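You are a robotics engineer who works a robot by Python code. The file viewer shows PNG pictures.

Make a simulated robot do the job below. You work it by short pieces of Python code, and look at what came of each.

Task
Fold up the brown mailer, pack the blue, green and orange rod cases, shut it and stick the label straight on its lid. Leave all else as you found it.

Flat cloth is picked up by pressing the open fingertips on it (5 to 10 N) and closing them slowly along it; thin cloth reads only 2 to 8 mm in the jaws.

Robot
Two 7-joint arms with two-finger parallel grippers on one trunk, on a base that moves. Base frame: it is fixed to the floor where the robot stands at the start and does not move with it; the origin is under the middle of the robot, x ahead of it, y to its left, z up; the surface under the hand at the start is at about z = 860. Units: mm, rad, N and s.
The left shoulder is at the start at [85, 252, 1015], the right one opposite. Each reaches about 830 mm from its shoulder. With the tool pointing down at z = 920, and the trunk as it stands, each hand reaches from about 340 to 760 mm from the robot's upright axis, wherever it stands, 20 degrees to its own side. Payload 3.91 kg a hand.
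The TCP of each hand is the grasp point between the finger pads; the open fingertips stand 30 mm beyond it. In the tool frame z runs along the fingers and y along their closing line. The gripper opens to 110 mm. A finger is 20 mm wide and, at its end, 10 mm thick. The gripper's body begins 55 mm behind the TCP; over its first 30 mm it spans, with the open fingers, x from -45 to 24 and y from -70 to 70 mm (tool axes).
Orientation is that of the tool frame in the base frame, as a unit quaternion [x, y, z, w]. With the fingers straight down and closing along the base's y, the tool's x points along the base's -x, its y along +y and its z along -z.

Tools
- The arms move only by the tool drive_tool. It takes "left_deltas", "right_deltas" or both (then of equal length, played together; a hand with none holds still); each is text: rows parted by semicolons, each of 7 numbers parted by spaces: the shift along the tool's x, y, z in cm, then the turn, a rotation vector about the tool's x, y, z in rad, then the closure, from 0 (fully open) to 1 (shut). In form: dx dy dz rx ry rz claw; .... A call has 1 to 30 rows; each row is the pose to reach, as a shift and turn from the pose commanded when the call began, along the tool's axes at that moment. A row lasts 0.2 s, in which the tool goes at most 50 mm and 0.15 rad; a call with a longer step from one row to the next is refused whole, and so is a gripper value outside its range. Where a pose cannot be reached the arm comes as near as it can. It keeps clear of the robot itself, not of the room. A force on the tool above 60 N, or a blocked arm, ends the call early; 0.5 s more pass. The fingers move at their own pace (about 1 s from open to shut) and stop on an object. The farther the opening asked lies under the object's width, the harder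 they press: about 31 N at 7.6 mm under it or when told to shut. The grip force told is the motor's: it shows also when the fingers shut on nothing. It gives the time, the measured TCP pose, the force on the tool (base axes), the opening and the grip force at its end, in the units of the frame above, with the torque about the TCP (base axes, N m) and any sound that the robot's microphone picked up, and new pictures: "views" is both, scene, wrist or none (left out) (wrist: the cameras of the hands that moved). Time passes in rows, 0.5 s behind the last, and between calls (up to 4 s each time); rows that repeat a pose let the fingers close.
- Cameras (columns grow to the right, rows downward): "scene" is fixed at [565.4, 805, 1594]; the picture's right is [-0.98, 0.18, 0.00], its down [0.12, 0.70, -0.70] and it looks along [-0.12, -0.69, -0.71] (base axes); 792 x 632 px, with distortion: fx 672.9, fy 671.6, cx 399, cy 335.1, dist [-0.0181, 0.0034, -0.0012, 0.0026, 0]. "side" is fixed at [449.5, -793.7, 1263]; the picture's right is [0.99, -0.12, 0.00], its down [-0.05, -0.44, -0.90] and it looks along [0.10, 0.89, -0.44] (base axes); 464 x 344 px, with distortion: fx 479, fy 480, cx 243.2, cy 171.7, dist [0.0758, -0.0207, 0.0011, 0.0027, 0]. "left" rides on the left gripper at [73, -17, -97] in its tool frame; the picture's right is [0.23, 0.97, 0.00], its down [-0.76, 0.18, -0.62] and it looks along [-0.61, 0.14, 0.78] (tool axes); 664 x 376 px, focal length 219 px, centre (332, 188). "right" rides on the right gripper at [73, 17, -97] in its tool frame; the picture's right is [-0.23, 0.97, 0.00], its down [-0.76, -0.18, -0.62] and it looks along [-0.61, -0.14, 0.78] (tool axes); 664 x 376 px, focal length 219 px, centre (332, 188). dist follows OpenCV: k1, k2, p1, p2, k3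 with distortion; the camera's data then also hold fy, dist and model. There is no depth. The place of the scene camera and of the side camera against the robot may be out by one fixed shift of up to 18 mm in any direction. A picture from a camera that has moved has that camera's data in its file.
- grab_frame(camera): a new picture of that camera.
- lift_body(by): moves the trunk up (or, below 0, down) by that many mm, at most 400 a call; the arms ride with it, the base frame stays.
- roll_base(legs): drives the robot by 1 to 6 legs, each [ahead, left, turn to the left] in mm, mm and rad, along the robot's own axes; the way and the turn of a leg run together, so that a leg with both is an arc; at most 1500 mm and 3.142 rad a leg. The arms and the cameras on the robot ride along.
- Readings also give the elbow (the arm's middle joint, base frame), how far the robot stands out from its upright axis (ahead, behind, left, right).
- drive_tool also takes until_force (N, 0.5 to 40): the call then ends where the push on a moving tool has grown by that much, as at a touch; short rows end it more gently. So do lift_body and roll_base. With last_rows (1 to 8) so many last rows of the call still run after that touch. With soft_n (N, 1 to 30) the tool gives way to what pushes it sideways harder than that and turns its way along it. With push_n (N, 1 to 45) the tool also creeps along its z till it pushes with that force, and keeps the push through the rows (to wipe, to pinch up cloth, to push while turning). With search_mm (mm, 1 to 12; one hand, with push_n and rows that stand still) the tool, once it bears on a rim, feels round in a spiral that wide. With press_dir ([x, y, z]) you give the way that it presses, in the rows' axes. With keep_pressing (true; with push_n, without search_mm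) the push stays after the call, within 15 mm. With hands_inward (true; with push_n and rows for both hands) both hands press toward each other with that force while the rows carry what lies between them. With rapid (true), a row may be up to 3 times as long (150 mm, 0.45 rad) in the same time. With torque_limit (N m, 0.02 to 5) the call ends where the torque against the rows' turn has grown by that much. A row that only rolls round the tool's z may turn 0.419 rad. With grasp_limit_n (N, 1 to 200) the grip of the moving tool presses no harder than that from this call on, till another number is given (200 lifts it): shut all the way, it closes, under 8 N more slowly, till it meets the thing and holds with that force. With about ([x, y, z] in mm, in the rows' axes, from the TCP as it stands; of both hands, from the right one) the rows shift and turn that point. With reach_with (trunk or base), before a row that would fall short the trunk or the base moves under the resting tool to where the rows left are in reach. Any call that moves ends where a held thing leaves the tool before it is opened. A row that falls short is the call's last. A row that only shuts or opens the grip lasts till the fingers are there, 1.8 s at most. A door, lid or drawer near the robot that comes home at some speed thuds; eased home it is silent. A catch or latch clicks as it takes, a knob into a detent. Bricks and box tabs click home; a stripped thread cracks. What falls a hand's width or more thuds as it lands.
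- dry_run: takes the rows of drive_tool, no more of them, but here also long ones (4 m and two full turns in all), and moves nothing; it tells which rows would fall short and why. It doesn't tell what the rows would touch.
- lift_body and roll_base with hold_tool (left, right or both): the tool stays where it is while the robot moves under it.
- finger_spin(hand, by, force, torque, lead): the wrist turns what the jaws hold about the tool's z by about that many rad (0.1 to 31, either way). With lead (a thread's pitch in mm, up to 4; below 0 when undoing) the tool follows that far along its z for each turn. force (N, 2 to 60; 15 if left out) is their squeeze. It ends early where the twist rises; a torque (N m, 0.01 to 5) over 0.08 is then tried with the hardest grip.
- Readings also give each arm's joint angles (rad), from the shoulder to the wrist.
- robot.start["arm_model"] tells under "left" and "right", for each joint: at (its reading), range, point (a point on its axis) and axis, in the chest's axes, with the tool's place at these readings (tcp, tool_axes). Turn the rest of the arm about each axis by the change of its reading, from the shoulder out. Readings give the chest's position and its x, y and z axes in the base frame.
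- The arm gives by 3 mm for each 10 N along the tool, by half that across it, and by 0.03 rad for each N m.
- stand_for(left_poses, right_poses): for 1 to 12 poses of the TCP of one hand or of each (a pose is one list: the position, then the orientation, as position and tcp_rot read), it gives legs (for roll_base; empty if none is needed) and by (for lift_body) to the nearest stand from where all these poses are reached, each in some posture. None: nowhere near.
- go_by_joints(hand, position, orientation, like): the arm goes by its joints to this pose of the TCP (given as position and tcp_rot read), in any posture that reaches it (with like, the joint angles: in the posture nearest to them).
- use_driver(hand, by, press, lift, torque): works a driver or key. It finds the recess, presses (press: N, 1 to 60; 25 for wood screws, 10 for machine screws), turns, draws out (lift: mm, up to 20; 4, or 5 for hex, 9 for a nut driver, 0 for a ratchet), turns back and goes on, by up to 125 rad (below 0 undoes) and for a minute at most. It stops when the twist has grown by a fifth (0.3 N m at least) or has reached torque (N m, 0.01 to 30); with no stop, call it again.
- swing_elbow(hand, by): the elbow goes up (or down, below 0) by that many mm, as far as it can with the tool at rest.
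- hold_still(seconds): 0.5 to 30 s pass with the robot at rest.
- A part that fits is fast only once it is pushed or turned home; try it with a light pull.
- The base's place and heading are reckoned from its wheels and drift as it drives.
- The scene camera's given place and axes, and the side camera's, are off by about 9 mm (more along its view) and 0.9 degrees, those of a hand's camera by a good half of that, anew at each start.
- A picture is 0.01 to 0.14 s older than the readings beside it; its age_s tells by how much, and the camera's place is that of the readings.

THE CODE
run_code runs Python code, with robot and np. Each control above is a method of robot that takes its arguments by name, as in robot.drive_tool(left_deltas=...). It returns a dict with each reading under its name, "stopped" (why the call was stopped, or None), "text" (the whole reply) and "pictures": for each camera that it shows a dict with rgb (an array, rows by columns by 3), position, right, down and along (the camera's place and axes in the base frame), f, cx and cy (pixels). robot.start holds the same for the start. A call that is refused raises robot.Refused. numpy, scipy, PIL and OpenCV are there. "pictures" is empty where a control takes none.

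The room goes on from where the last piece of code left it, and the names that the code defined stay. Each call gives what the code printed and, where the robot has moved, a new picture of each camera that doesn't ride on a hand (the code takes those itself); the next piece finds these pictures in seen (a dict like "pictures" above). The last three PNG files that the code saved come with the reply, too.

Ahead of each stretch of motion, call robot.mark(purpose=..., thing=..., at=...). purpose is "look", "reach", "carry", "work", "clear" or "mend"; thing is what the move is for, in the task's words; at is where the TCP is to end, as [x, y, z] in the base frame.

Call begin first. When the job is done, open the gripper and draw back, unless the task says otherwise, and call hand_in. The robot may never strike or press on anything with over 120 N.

Request:
begin()

```text
The code runs in /workdir/runs/start0.
clock: 0.0
left_position: [303.2, 471.7, 1098.8]
left_tcp_rot: [0.0, 1.0, 0.0, 0.0]
left_force: [-0.2, 0.2, 0.2]
left_ft_torque: [-0.01, 0.01, 0.03]
left_opening: 109.8
left_gripper_force: 0.1
left_joint angles: [1.145, 2.145, -0.045, 1.936, 2.253, -1.852, 0.293]
left_elbow: [21.1, 531.4, 1184.9]
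right_position: [463.5, 43.5, 1102.2]
right_tcp_rot: [0.001, 1.0, 0.0, 0.001]
right_force: [0.8, 0.3, 0.0]
right_ft_torque: [-0.02, -0.01, 0.03]
right_opening: 110.0
right_gripper_force: 0.1
right_joint angles: [2.576, -0.003, -1.213, 1.255, -1.272, 2.011, -1.744]
right_elbow: [389.0, -223.2, 1151.2]
trunk travel left (down, up): [-275.0, 239.0]
robot x, y, heading: [1.6, 1.0, 0.004]
stands out: [509.0, 319.0, 608.0, 315.0]
chest position: [69.1, 0.0, 1027.0]
chest axes: [[0.82, 0.0, -0.5723], [0.0, 1.0, 0.0], [0.5723, 0.0, 0.82]]
at 0 s; pictures: scene, side
```

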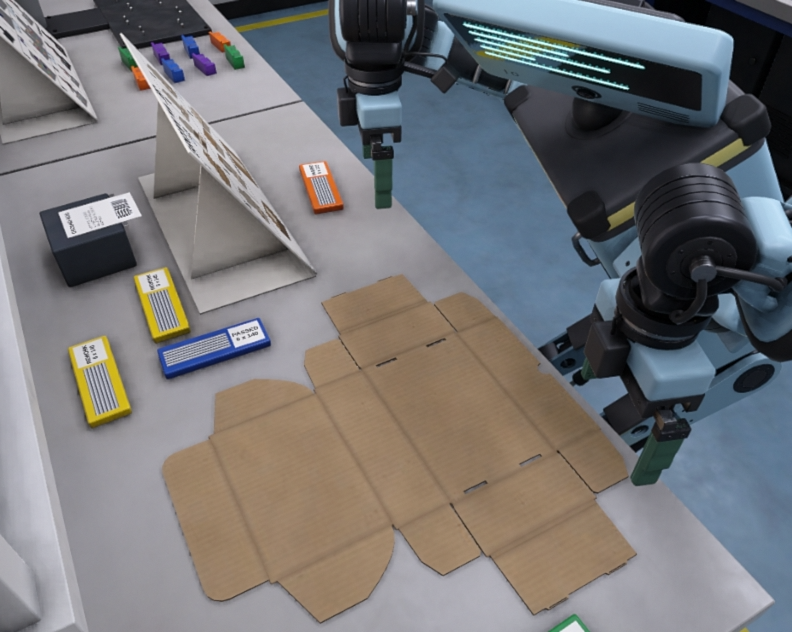

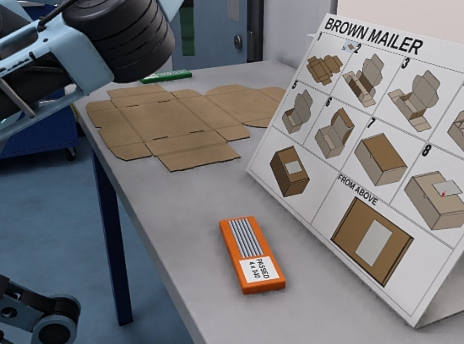

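```python
from PIL import Image
import cv2, json
print(robot.start.keys())
print(robot.start['text'])
print(robot.start['arm_model'])
P={}
for c in ['scene','side','left','right']:
    r=robot.grab_frame(camera=c)
    p=r['pictures'][c]
    P[c]=p
    print(c,{k:v for k,v in p.items() if k!='rgb'})
def save(p,name,s=2,crop=None):
    a=p['rgb'] if isinstance(p,dict) else p
    if crop: a=a[crop[1]:crop[3],crop[0]:crop[2]]
    a=cv2.resize(np.ascontiguousarray(a),None,fx=s,fy=s,interpolation=cv2.INTER_CUBIC)
    Image.fromarray(a).save(name)
save(P['left'],'l.png');save(P['right'],'r.png');save(P['side'],'s.png',3)
```

```text
dict_keys(['stopped', 'text', 'clock', 'left_position', 'left_tcp_rot', 'left_force', 'left_ft_torque', 'left_opening', 'left_gripper_force', 'left_joint angles', 'left_elbow', 'right_position', 'right_tcp_rot', 'right_force', 'right_ft_torque', 'right_opening', 'right_gripper_force', 'right_joint angles', 'right_elbow', 'trunk travel left (down, up)', 'robot x, y, heading', 'stands out', 'chest position', 'chest axes', 'pictures', 'arm_model'])
clock: 0.0
left_position: [303.2, 471.7, 1098.8]
left_tcp_rot: [0.0, 1.0, 0.0, 0.0]
left_force: [-0.2, 0.2, 0.2]
left_ft_torque: [-0.01, 0.01, 0.03]
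left_opening: 109.8
left_gripper_force: 0.1
left_joint angles: [1.145, 2.145, -0.045, 1.936, 2.253, -1.852, 0.293]
left_elbow: [21.1, 531.4, 1184.9]
right_position: [463.5, 43.5, 1102.2]
right_tcp_rot: [0.001, 1.0, 0.0, 0.001]
right_force: [0.8, 0.3, 0.0]
right_ft_torque: [-0.02, -0.01, 0.03]
right_opening: 110.0
right_gripper_force: 0.1
right_joint angles: [2.576, -0.003, -1.213, 1.255, -1.272, 2.011, -1.744]
right_elbow: [389.0, -223.2, 1151.2]
trunk travel left (down, up): [-275.0, 239.0]
robot x, y, heading: [1.6, 1.0, 0.004]
stands out: [509.0, 319.0, 608.0, 315.0]
chest position: [69.1, 0.0, 1027.0]
chest axes: [[0.82, 0.0, -0.5723], [0.0, 1.0, 0.0], [0.5723, 0.0, 0.82]]
{'left': {'at': [1.14441, 2.14431, -0.0459, 1.93627, 2.25357, -1.85249, 0.29234], 'range': [[-1.15192, 2.96706], [-0.40143, 2.56563], [-2.56563, 2.56563], [0.03491, 2.51327], [-2.86234, 2.86234], [-2.00713, 2.00713], [-3.00197, 3.00197]], 'point': [[20.0, 182.0, 0.0], [20.0, 252.0, 0.0], [-29.3, 335.9, 22.4], [-131.0, 532.3, 101.5], [-81.5, 528.9, 191.5], [42.9, 471.0, 349.1], [74.3, 471.0, 304.0]], 'axis': [[0.0, -1.0, 0.0], [0.4136, 0.0, 0.9104], [0.494, -0.84, -0.2244], [0.745, 0.542, -0.3888], [-0.5952, 0.277, -0.7543], [-0.2364, -0.9575, -0.165], [-0.5722, -0.0001, 0.8201]], 'slides': [False, False, False, False, False, False, False], 'tcp': [151.6, 471.0, 193.3], 'tool_axes': [[-0.8201, 0.0001, -0.5722], [0.0, 1.0, 0.0001], [0.5722, 0.0001, -0.8201]]}, 'right': {'at': [2.57576, -0.00401, -1.213, 1.25437, -1.27304, 2.00992, -1.74289], 'range': [[-1.15192, 2.96706], [-0.40143, 2.56563], [-2.56563, 2.56563], [0.03491, 2.51327], [-2.86234, 2.86234], [-2.00713, 2.00713], [-3.00197, 3.00197]], 'point': [[20.0, -182.0, 0.0], [20.0, -252.0, 0.0], [73.5, -251.6, 84.3], [189.5, -222.6, 286.5], [196.1,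 -143.6, 351.9], [171.9, 42.6, 443.4], [203.4, 42.7, 398.3]], 'axis': [[0.0, -1.0, 0.0], [0.8442, 0.0, -0.5361], [0.5361, 0.004, 0.8442], [-0.79, -0.3502, 0.5033], [-0.116, 0.8914, 0.4381], [-0.8074, 0.1723, -0.5644], [0.573, 0.0003, -0.8196]], 'slides': [False, False, False, False, False, False, False], 'tcp': [280.8, 42.7, 287.7], 'tool_axes': [[-0.8196, 0.001, -0.573], [0.0006, 1.0, 0.0008], [0.573, 0.0003, -0.8196]]}}
scene {'position': array([ 565.4,  805. , 1594. ]), 'right': array([-0.9845,  0.1753,  0.    ]), 'down': array([ 0.1246,  0.6997, -0.7035]), 'along': array([-0.1233, -0.6926, -0.7107]), 'f': 672.9, 'cx': 399.0, 'cy': 335.1, 'fy': 671.6, 'dist': array([-0.0181,  0.0034, -0.0012,  0.0026,  0.    ]), 'model': 'radial', 'age_s': 0.045}
side {'position': array([ 449.5, -793.7, 1263. ]), 'right': array([ 0.9931, -0.1169,  0.    ]), 'down': array([-0.0519, -0.4408, -0.8961]), 'along': array([ 0.1047,  0.89  , -0.4438]), 'f': 479.0, 'cx': 243.2, 'cy': 171.7, 'fy': 480.0, 'dist': array([ 0.0758, -0.0207,  0.0011,  0.0027,  0.    ]), 'model': 'radial', 'age_s': 0.038}
left {'position': array([ 231.5,  454.3, 1195.8]), 'right': array([-2.273e-01,  9.739e-01, -7.000e-04]), 'down': array([0.7613, 0.1782, 0.6235]), 'along': array([ 0.6073,  0.1412, -0.7819]), 'f': 219.4, 'cx': 332.0, 'cy': 188.0, 'age_s': 0.05}
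right {'position': array([ 389.6,   59.9, 1199.6]), 'right': array([2.280e-01, 9.736e-01, 3.000e-04]), 'down': array([ 0.7606, -0.1783,  0.6243]), 'along': array([ 0.6079, -0.142 , -0.7812]), 'f': 219.4, 'cx': 332.0, 'cy': 188.0, 'age_s': 0.037}
at 0 s; pictures: l.png, r.png, s.png
```

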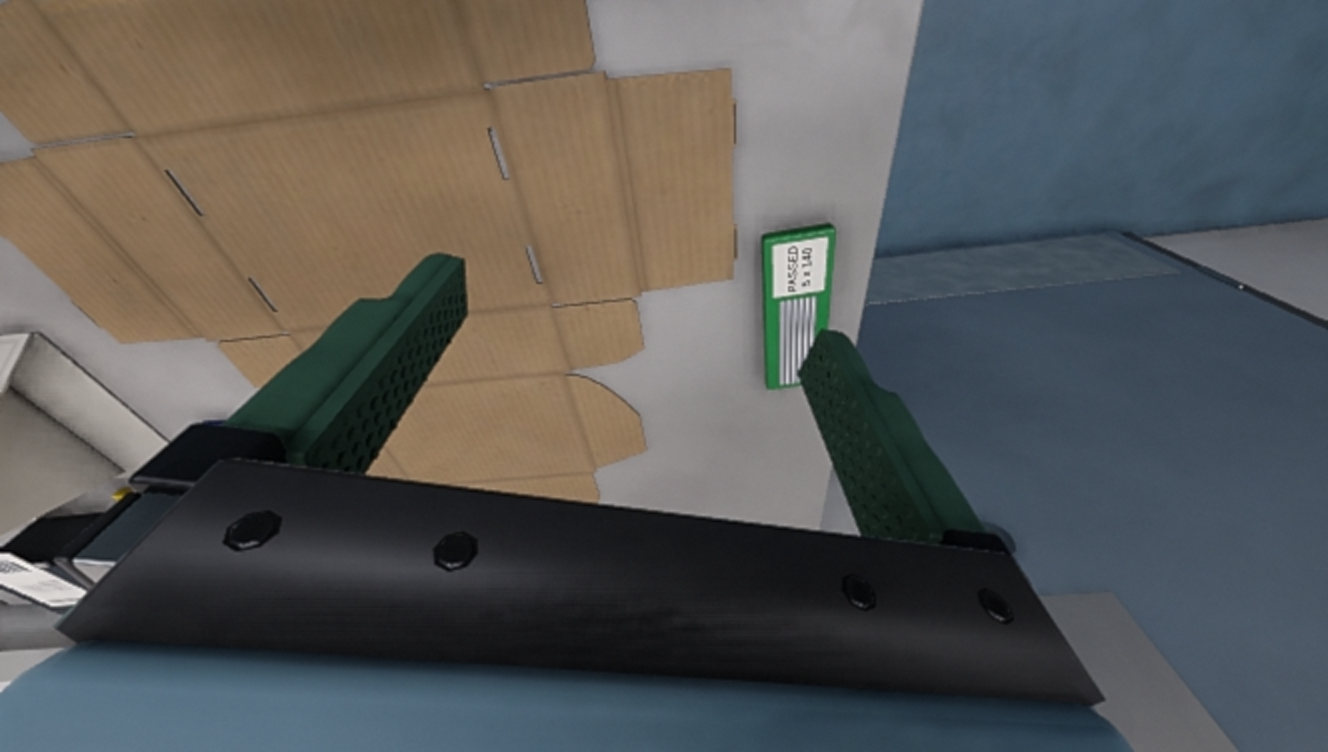

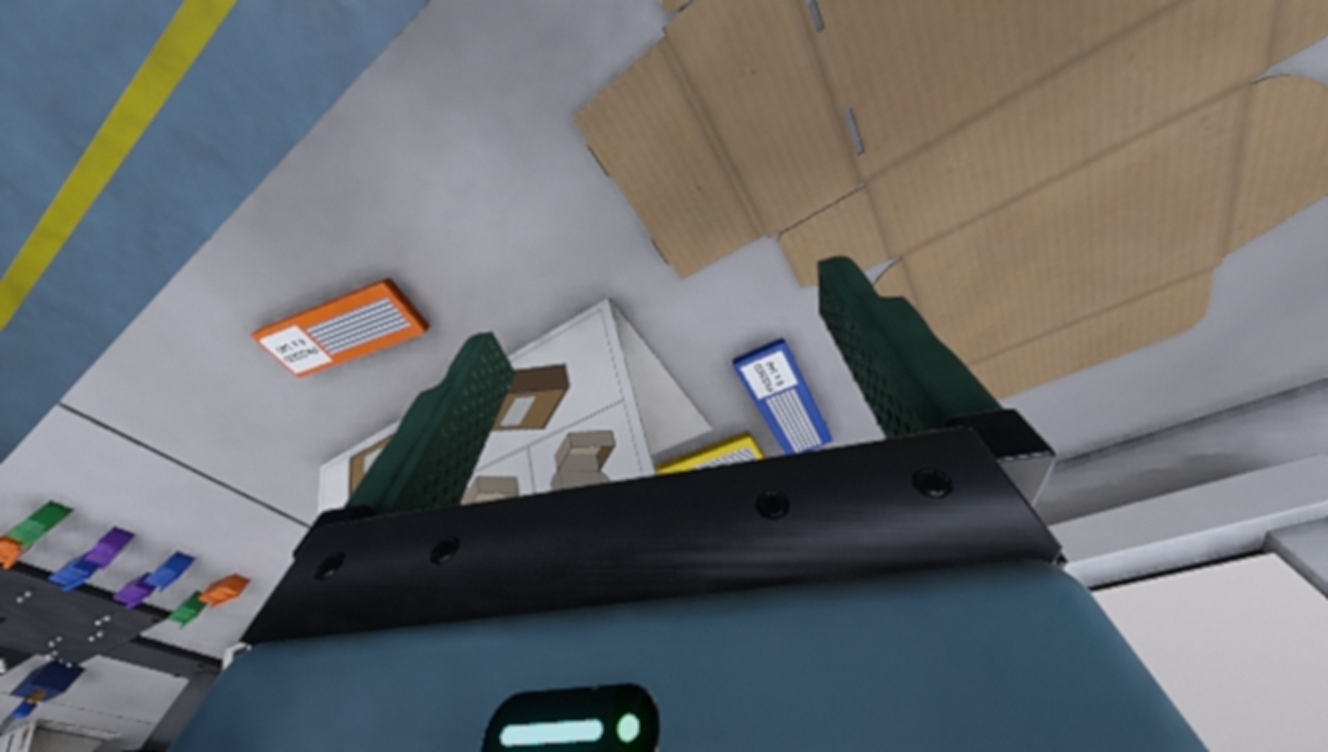

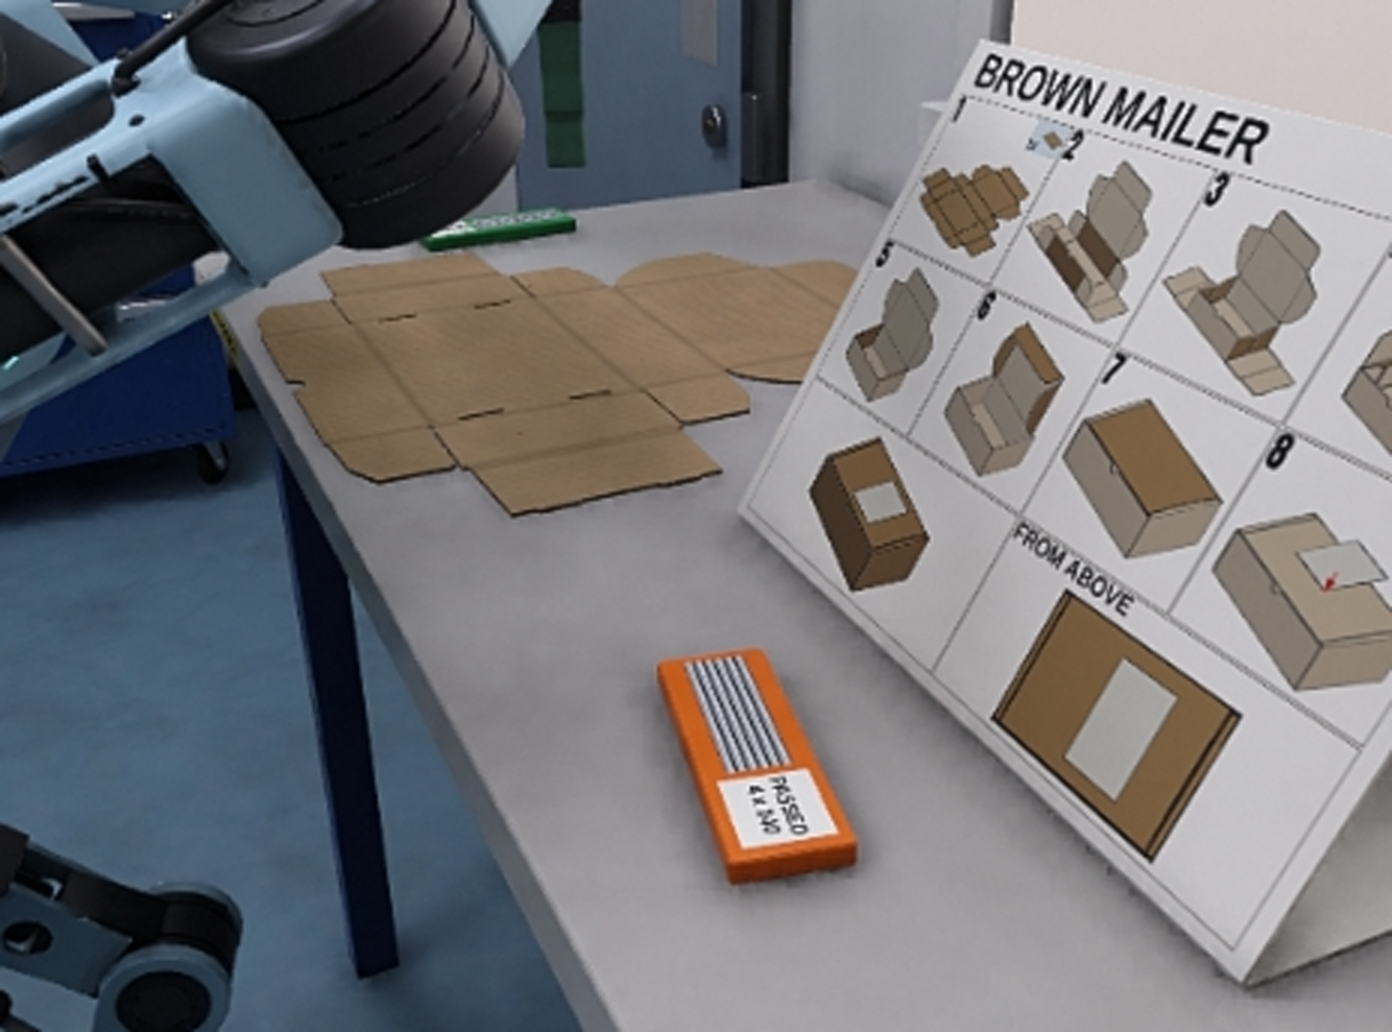

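```python
def grab(c,n=1):
    acc=None
    for i in range(n):
        p=robot.grab_frame(camera=c)['pictures'][c]
        acc=p['rgb'].astype(np.float32) if acc is None else acc+p['rgb']
    p=dict(p);p['rgb']=(acc/n).round().astype(np.uint8);return p
for c in P: P[c]=grab(c,6)
P0=dict(P)
def proj(p,X):
    X=np.asarray(X,float);d=X-p['position']
    z=d@p['along'];x=d@p['right']/z;y=d@p['down']/z
    if 'dist' in p:
        k1,k2,p1,p2,k3=p['dist'];r2=x*x+y*y;g=1+k1*r2+k2*r2**2+k3*r2**3
        x,y=x*g+2*p1*x*y+p2*(r2+2*x*x),y*g+p1*(r2+2*y*y)+2*p2*x*y
    return np.stack([p['f']*x+p['cx'],p.get('fy',p['f'])*y+p['cy']],-1)
def ray(p,uv):
    u,v=uv
    if 'dist' in p:
        K=np.array([[p['f'],0,p['cx']],[0,p['fy'],p['cy']],[0,0,1]])
        x,y=cv2.undistortPoints(np.array([[[u,v]]],float),K,p['dist'])[0,0]
    else: x,y=(u-p['cx'])/p['f'],(v-p['cy'])/p['f']
    d=p['along']+x*p['right']+y*p['down'];return d/np.linalg.norm(d)
def hit(p,uv,z=860):
    d=ray(p,uv);return p['position']+d*(z-p['position'][2])/d[2]
def tri(obs):
    A=np.zeros((3,3));b=np.zeros(3)
    for p,uv in obs:
        d=ray(p,uv);M=np.eye(3)-np.outer(d,d);A+=M;b+=M@p['position']
    X=np.linalg.solve(A,b);return X,[np.round(proj(p,X)-uv,1) for p,uv in obs]
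def ortho(p,z=860,xr=(200,950),yr=(-350,750),s=1.3,grid=50):
    # image: up = +x, left = +y
    xs=np.arange(xr[1],xr[0],-1/s);ys=np.arange(yr[1],yr[0],-1/s)
    Y,X=np.meshgrid(ys,xs);W=np.stack([X,Y,np.full_like(X,z)],-1)
    uv=proj(p,W).astype(np.float32);uv[((W-p['position'])@p['along'])<1]=-5
    im=cv2.remap(p['rgb'],uv[...,0],uv[...,1],cv2.INTER_CUBIC)
    if grid:
        o=im.copy()
        for x in range(int(np.ceil(xr[0]/grid)*grid),xr[1],grid):
            r=int((xr[1]-x)*s);cv2.line(o,(0,r),(im.shape[1],r),(0,255,255),1);cv2.putText(im,str(x),(2,r-2),0,.4,(255,0,0),1);cv2.putText(o,str(x),(2,r-2),0,.4,(255,0,0),1)
        for y in range(int(np.ceil(yr[0]/grid)*grid),yr[1],grid):
            r=int((yr[1]-y)*s);cv2.line(o,(r,0),(r,im.shape[0]),(0,255,255),1);cv2.putText(im,str(y),(r+2,12),0,.4,(255,0,0),1);cv2.putText(o,str(y),(r+2,12),0,.4,(255,0,0),1)
        im=cv2.addWeighted(im,.75,o,.25,0)
    return im
Image.fromarray(ortho(P['scene'])).save('o1.png')
save(P['scene'],'sc.png',2)
save(P['side'],'card.png',5,(240,5,464,335))
```

```text
at 0 s; pictures: o1.png, sc.png, card.png
```

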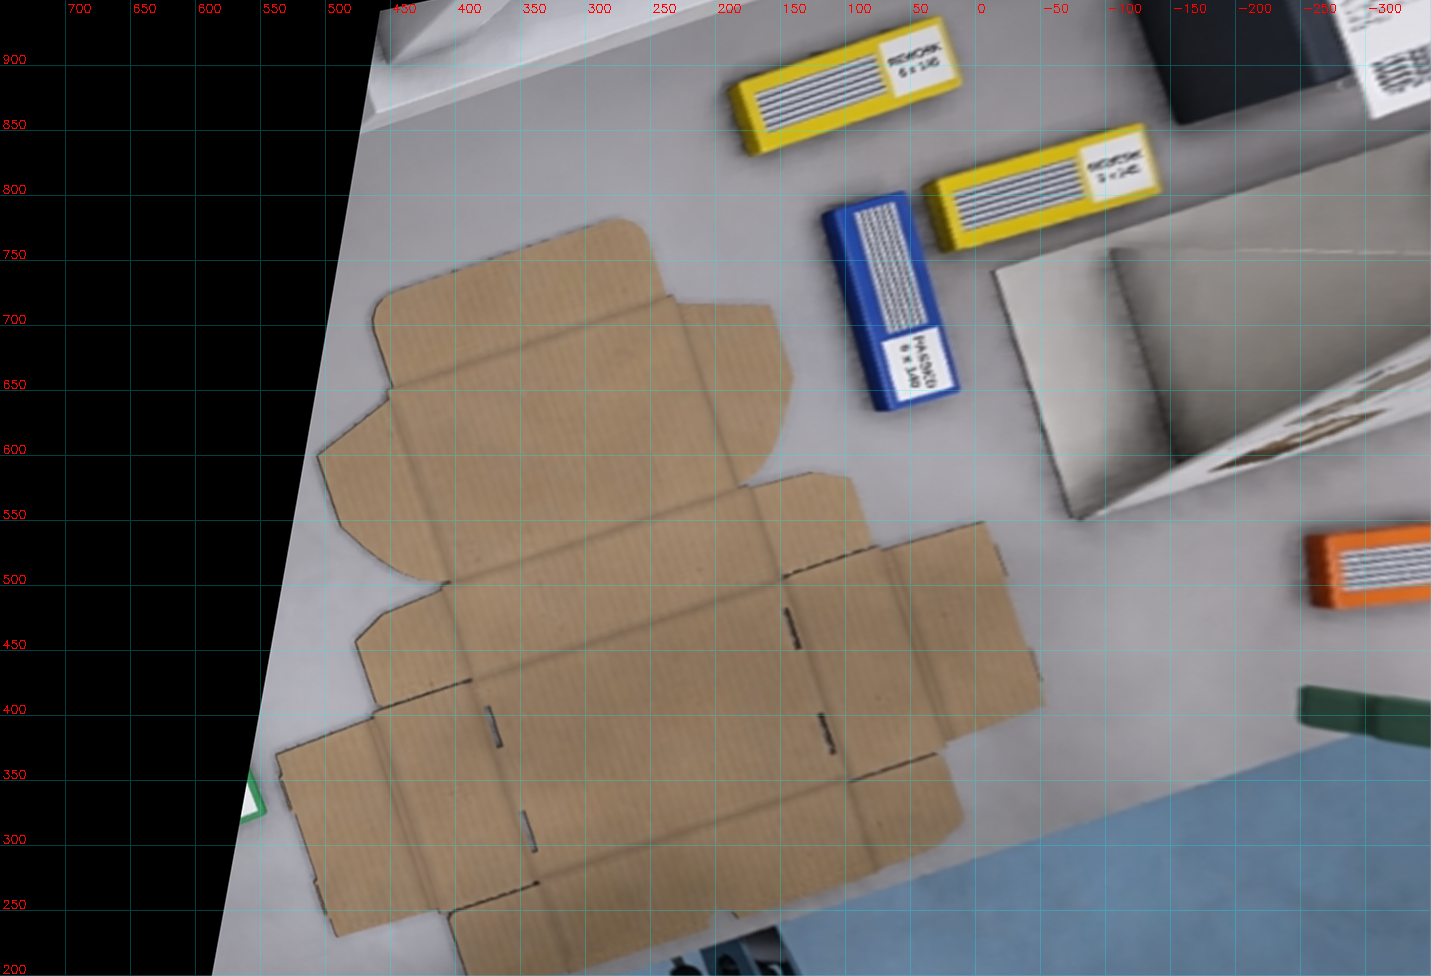

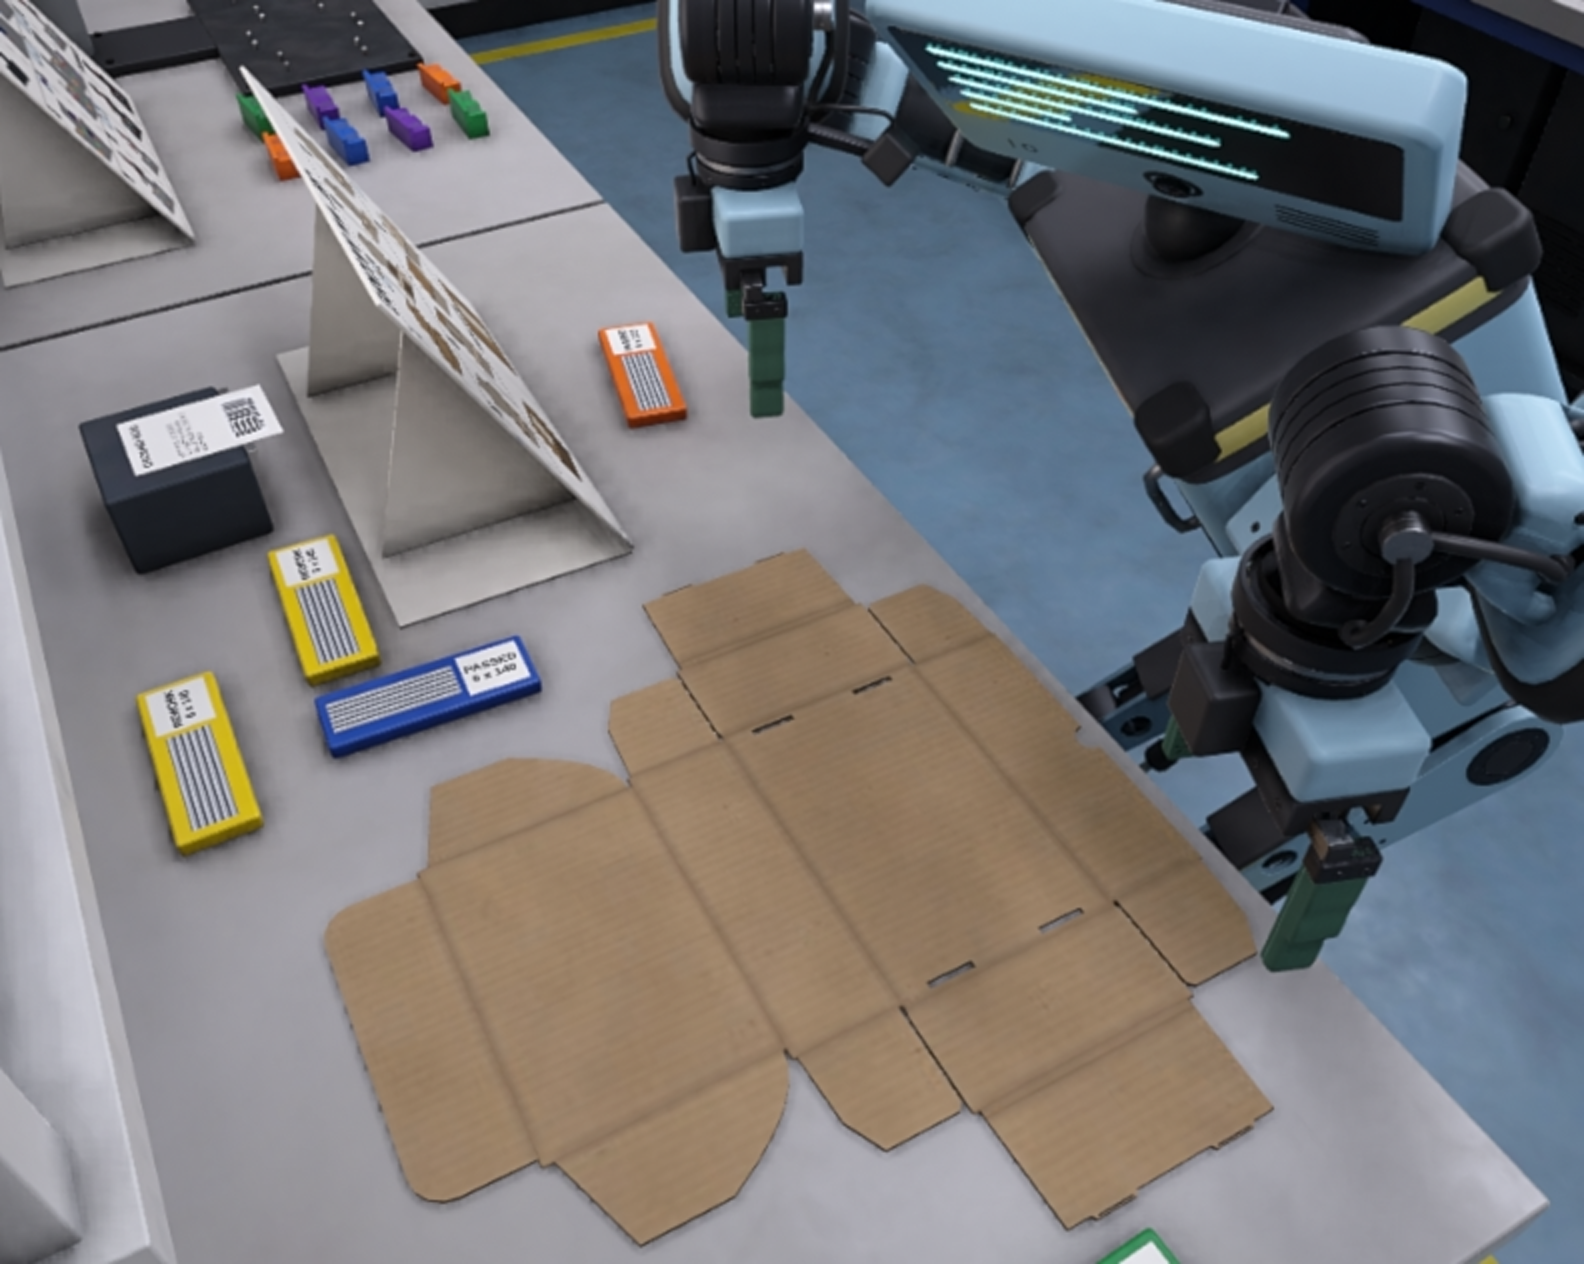

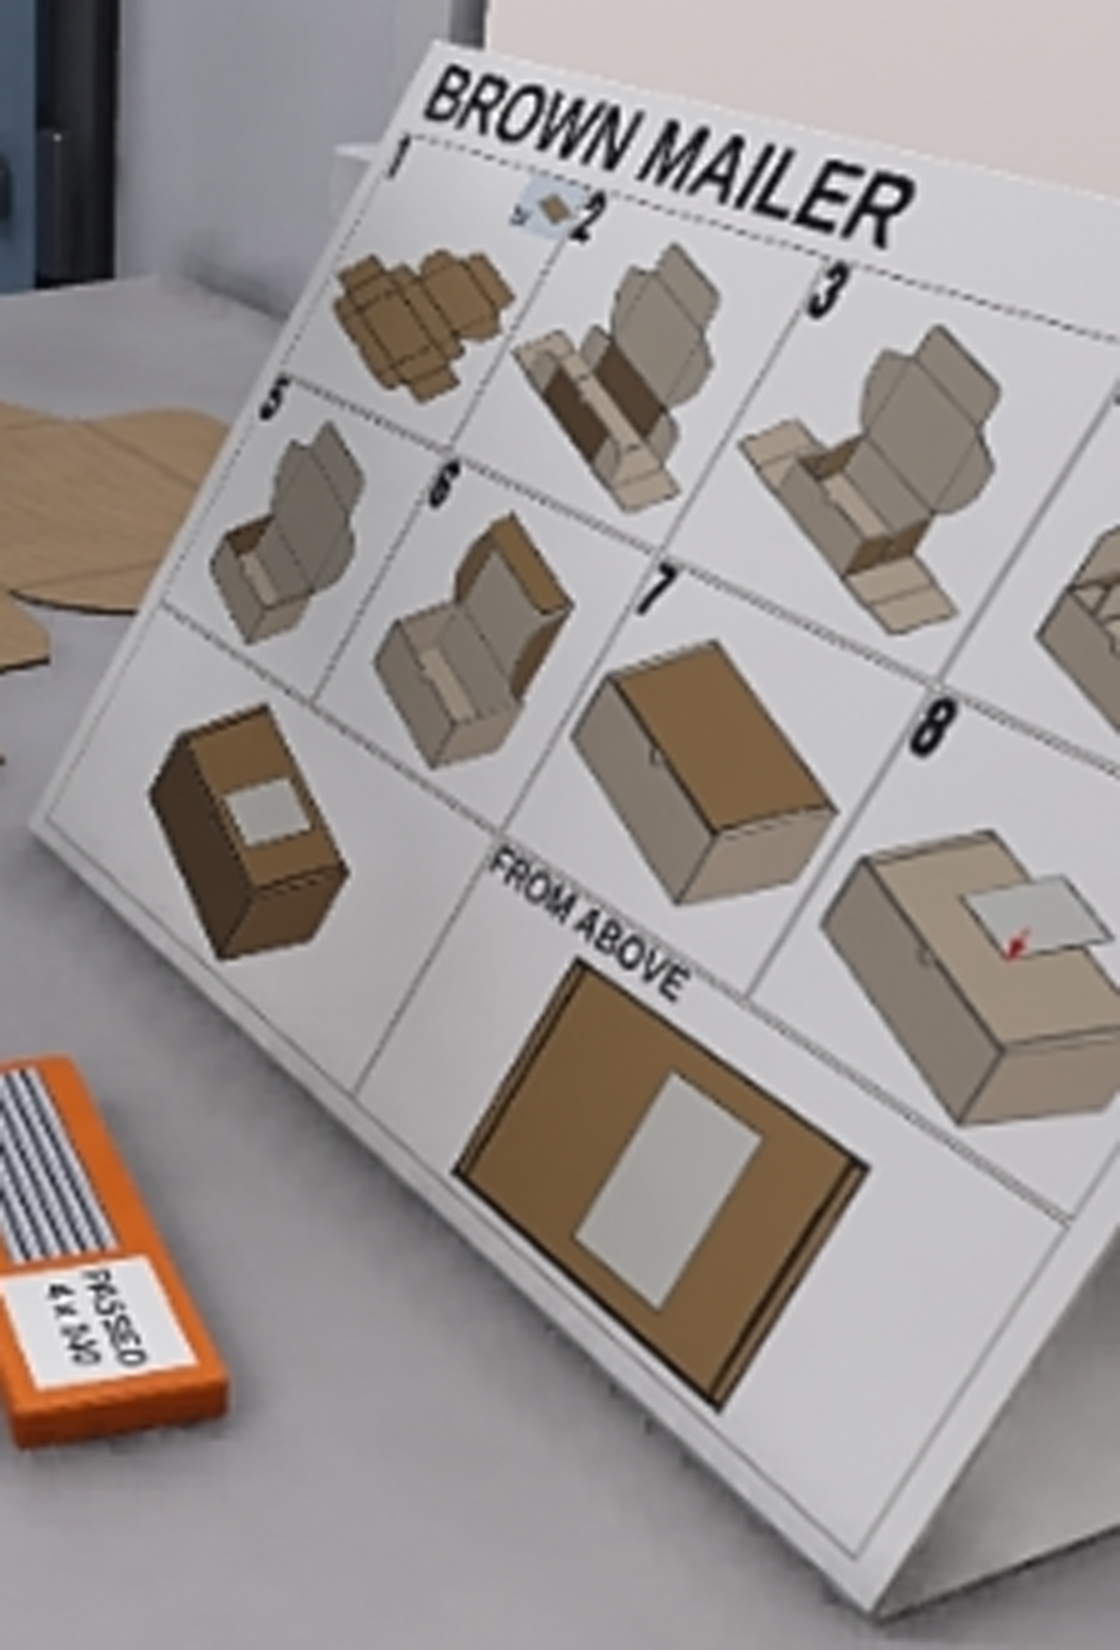

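```python
ims=[ortho(P[c],xr=(150,820),yr=(-100,680),s=1.5) for c in ['left','right','side']]
for i,im in enumerate(ims): Image.fromarray(im).save(f'o{i}.png')
```

```text
at 0 s; pictures: o0.png, o1.png, o2.png
```

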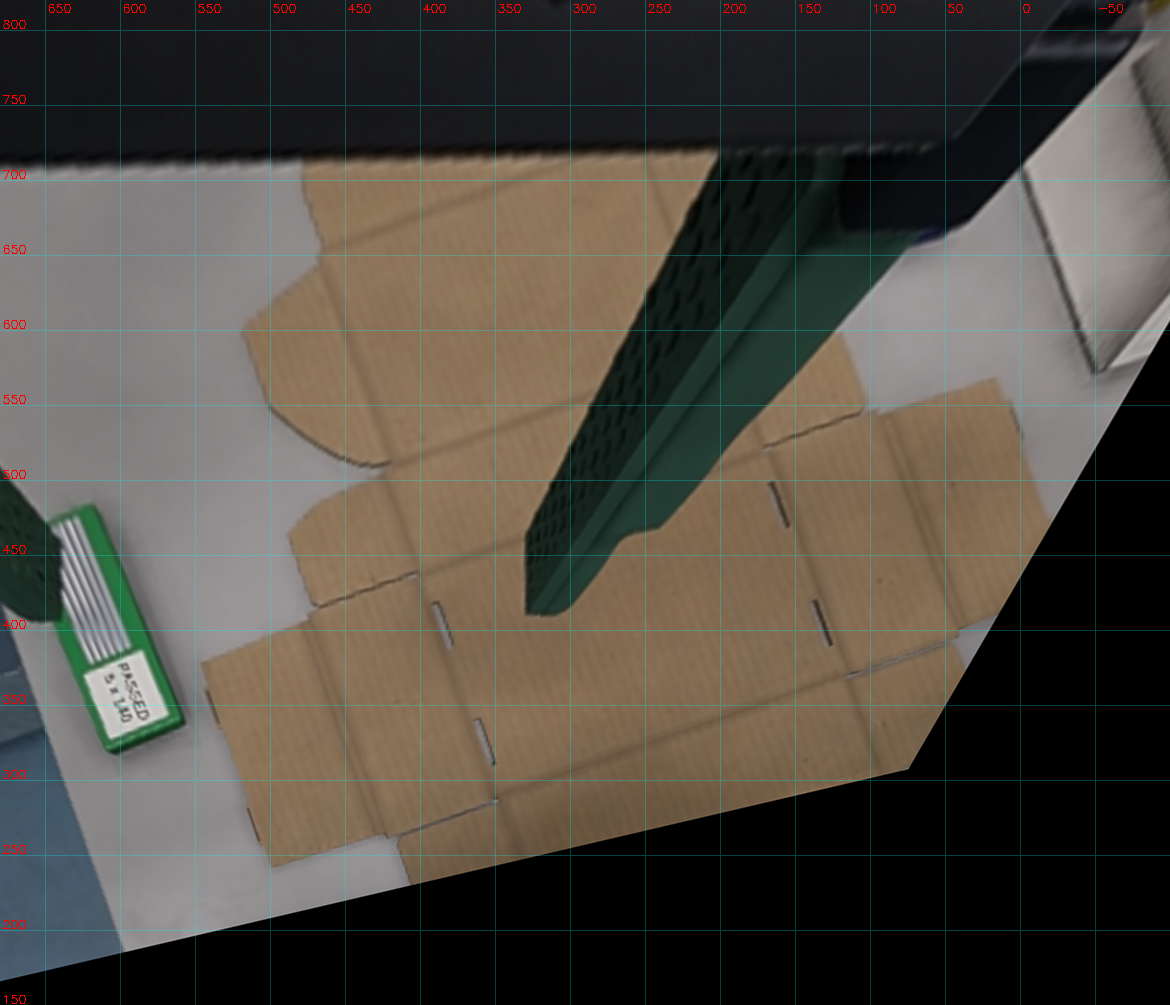

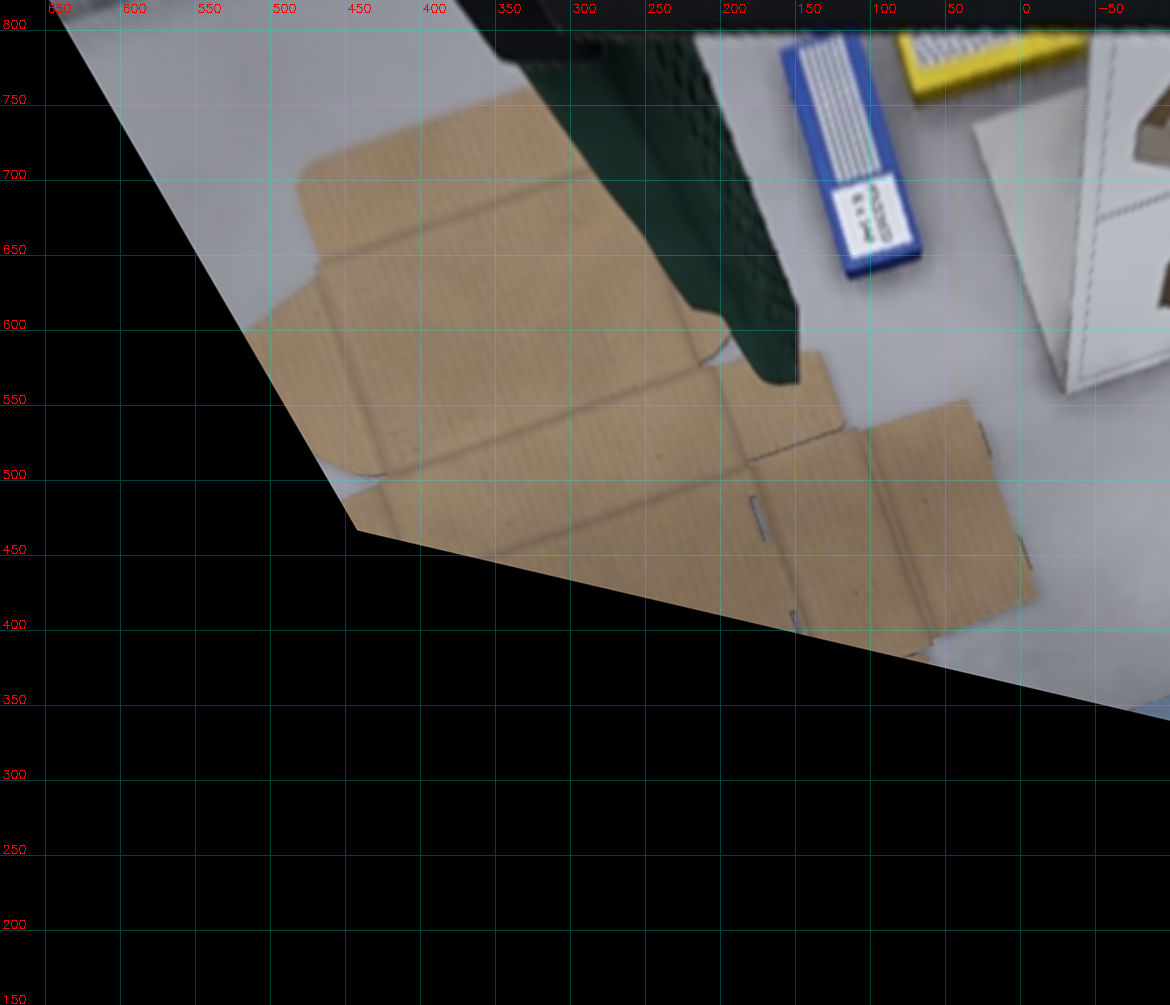

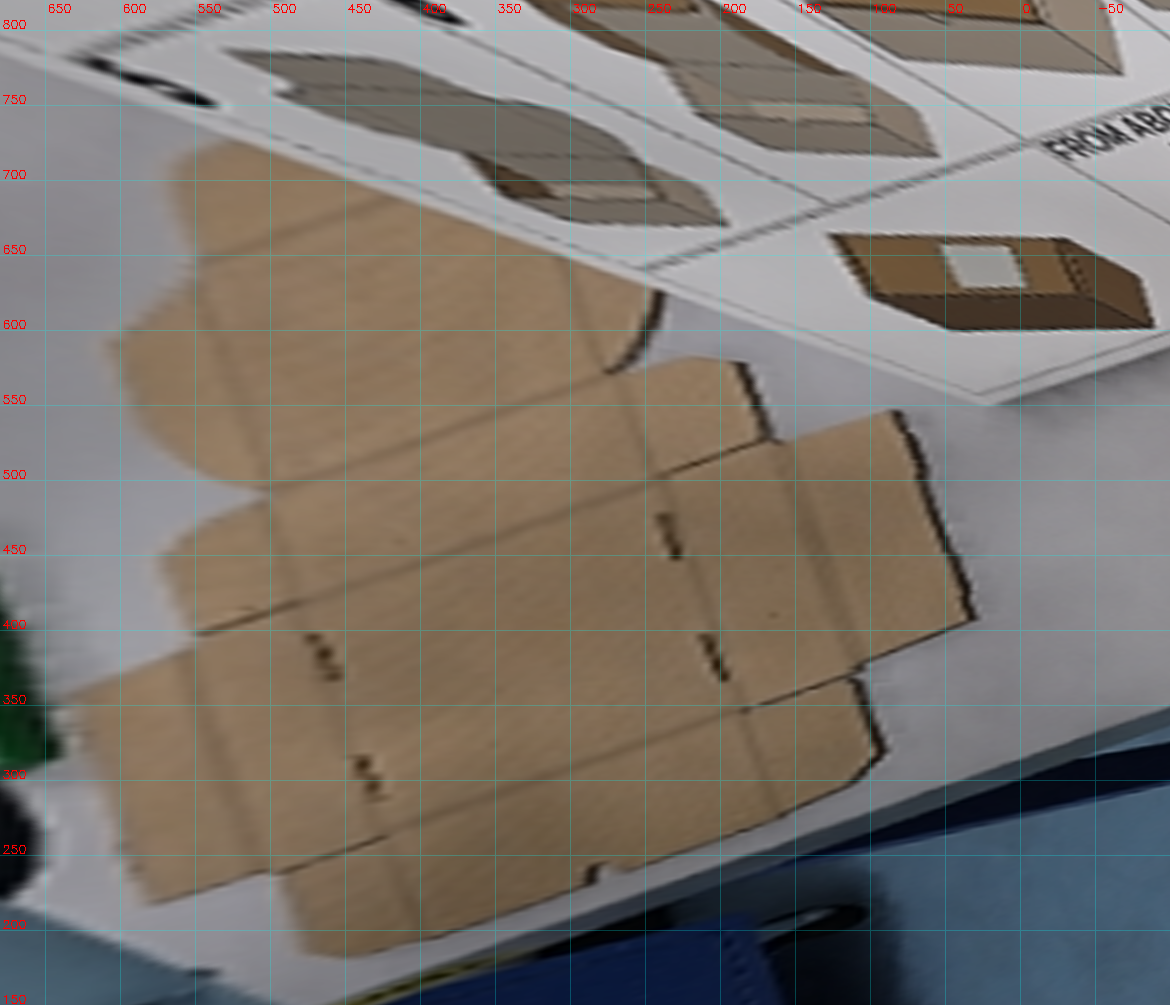

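```python
from scipy.optimize import least_squares
from scipy.spatial.transform import Rotation as Rot
F={'sRB':dict(scene=(793,628),left=(779,504),right=(759,519),side=(669,536)),
'sRF':dict(scene=(827,733),left=(822,622),side=(713,657)),
'sLB':dict(scene=(494,727),left=(443,625),side=(323,657)),
'sLF':dict(scene=(530,831),left=(485,742),side=(368,778)),
'RB':dict(scene=(783,577),left=(764,449),right=(747,463),side=(660,475)),
'RF':dict(scene=(849,781),left=(849,677),side=(745,710)),
'LB':dict(scene=(471,680),left=(417,572),side=(300,602)),
'LF':dict(scene=(539,883),left=(497,801),side=(385,837)),
'iRB':dict(scene=(984,521),left=(997,377),right=(968,399),side=(895,411)),
'iRF':dict(scene=(1045,706),right=(1037,598),side=(972,618)),
'iLB':dict(scene=(276,754),left=(202,663),side=(72,697)),
'iLF':dict(scene=(337,937),left=(274,867),side=(148,905)),
'dL':dict(scene=(317,456),left=(241,328),side=(107,345)),
'lidL':dict(scene=(388,390),left=(320,248),right=(316,264)),
'hL':dict(scene=(449,583),left=(390,463),right=(388,474),side=(268,490)),
'card':dict(scene=(1075,519),left=(1099,373),right=(1068,393),side=(992,404))}
def o2w(c,q):
    return np.array([950-q[1]/1.3,750-q[0]/1.3,860]) if c=='scene' else np.array([820-q[1]/1.5,680-q[0]/1.5,860])
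OB={k:{c:proj(P0[c],o2w(c,q)) for c,q in v.items()} for k,v in F.items()}
cams=['scene','side','left','right'];names=list(F)
def adj(p,d):
    q=dict(p);R=Rot.from_rotvec(d[3:6]).as_matrix()
    q['position']=p['position']+d[:3]
    for k in('right','down','along'):q[k]=R@p[k]
    return q
tips=[((463.5,108.5,1072.2),(383.5,207)),((303.2,536.7,1068.8),(643.5,484))]
def res(x):
    r=[];C={c:adj(P0[c],x[6*i:6*i+6]) for i,c in enumerate(cams)}
    z=x[24]
    for j,n in enumerate(names):
        X=np.array([x[25+2*j],x[26+2*j],z])
        for c,uv in OB[n].items(): r+=list((proj(C[c],X)-uv)/0.6)
    for X,uv in tips: r+=list((proj(C['scene'],X)-uv)/1.5)
    for i,c in enumerate(cams):
        r+=list(x[6*i:6*i+3]/(10 if i<2 else 3))+list(x[6*i+3:6*i+6]/(0.011 if i<2 else 0.006))
    r.append((z-862)/15)
    return np.array(r)
x0=np.r_[np.zeros(24),862,np.concatenate([o2w('scene',F[n]['scene'])[:2] for n in names])]
s=least_squares(res,x0,x_scale='jac');x=s.x
np.set_printoptions(precision=3,suppress=True,linewidth=160)
print(s.cost,x[24]);print(x[:24].reshape(4,6))
print(np.sqrt(np.diag(np.linalg.inv(s.jac.T@s.jac)))[24:29])
W={n:x[25+2*j:27+2*j] for j,n in enumerate(names)};print(W)
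CAL={c:x[6*i:6*i+6] for i,c in enumerate(cams)}
print(np.linalg.norm(W['RB']-W['LB']),np.linalg.norm(W['RF']-W['LF']),np.linalg.norm(W['RB']-W['RF']),np.linalg.norm(W['LB']-W['LF']))
d=W['iLB']-W['iRB']+W['iLF']-W['iRF'];print(np.degrees(np.arctan2(-d[0],d[1])))
```

```text
24.692728993833352 861.1557893301301
[[ -3.404   1.767 -26.608   0.009   0.004   0.013]
 [  6.627  -6.577  -9.364  -0.007   0.002  -0.005]
 [ -1.719   4.825  -3.505   0.013   0.003  -0.003]
 [ -0.52    1.14    1.707   0.007   0.003   0.   ]]
[2.294 1.554 2.024 1.544 2.194]
{'sRB': array([473.022, 177.46 ]), 'sRF': array([396.371, 150.1  ]), 'sLB': array([397.242, 394.275]), 'sLF': array([320.77 , 366.922]), 'RB': array([510.543, 185.642]), 'RF': array([361.141, 132.67 ]), 'LB': array([431.769, 411.412]), 'LF': array([282.312, 359.376]), 'iRB': array([553.025,  38.33 ]), 'iRF': array([419.459,  -7.981]), 'iLB': array([374.303, 553.564]), 'iLF': array([239.694, 506.463]), 'dL': array([595.014, 526.867]), 'lidL': array([644.293, 475.554]), 'hL': array([503.309, 428.25 ]), 'card': array([555.989, -27.273])}
239.11775895136552 240.01929224151604 158.51520218002537 158.25695183370513
19.195781875989386
at 0 s; pictures: none, as the robot has not moved
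```

```python
TH=np.radians(19.25);O=np.array([396.4,272.3,0.]);ZT=858.5
def frame(th,o):
    global TH,O,U,V,RB_
    TH=th;O=np.array([o[0],o[1],0.]);U=np.array([np.cos(th),np.sin(th),0]);V=np.array([-np.sin(th),np.cos(th),0]);RB_=np.stack([U,V,[0,0,1]],1)
frame(TH,O)
def B(u,v=None,h=None):
    if v is None:u,v,h=u
    return O+u*U+v*V+np.array([0,0,ZT+h])
def iB(X): return RB_.T@(np.asarray(X)-O)-np.array([0,0,ZT])
def cal(p,c): return adj(p,CAL[c]) if c in('scene','side') else p
def orthoB(p,h=3,ur=(-220,480),vr=(-340,460),s=1.8,grid=50):
    us=np.arange(ur[1],ur[0],-1/s);vs=np.arange(vr[1],vr[0],-1/s)
    Vv,Uu=np.meshgrid(vs,us);Wd=O+Uu[...,None]*U+Vv[...,None]*V+np.array([0,0,ZT+h])
    uv=proj(p,Wd).astype(np.float32);uv[((Wd-p['position'])@p['along'])<1]=-5
    im=cv2.remap(p['rgb'],uv[...,0],uv[...,1],cv2.INTER_CUBIC);o=im.copy()
    for x in range(int(np.ceil(ur[0]/grid)*grid),ur[1],grid):
        r=int(round((ur[1]-x)*s));cv2.line(o,(0,r),(im.shape[1],r),(0,255,255),1)
        for a in(im,o):cv2.putText(a,str(x),(2,r-2),0,.45,(255,0,0),1)
    for y in range(int(np.ceil(vr[0]/grid)*grid),vr[1],grid):
        r=int(round((vr[1]-y)*s));cv2.line(o,(r,0),(r,im.shape[0]),(0,255,255),1)
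        for a in(im,o):cv2.putText(a,str(y),(r+2,12),0,.45,(255,0,0),1)
    return cv2.addWeighted(im,.8,o,.2,0)
S0=cal(P0['scene'],'scene');D0=cal(P0['side'],'side');L0=adj(P0['left'],CAL['left']);R0=adj(P0['right'],CAL['right'])
Image.fromarray(orthoB(S0,ur=(-200,420),vr=(-320,320),s=2.2)).save('o0.png')
Image.fromarray(orthoB(S0,ur=(-250,650),vr=(-900,480),s=1.1)).save('o1.png')
Image.fromarray(orthoB(L0,ur=(-200,300),vr=(-100,450),s=2.2)).save('o2.png')
```

```text
at 0 s; pictures: o0.png, o1.png, o2.png
```

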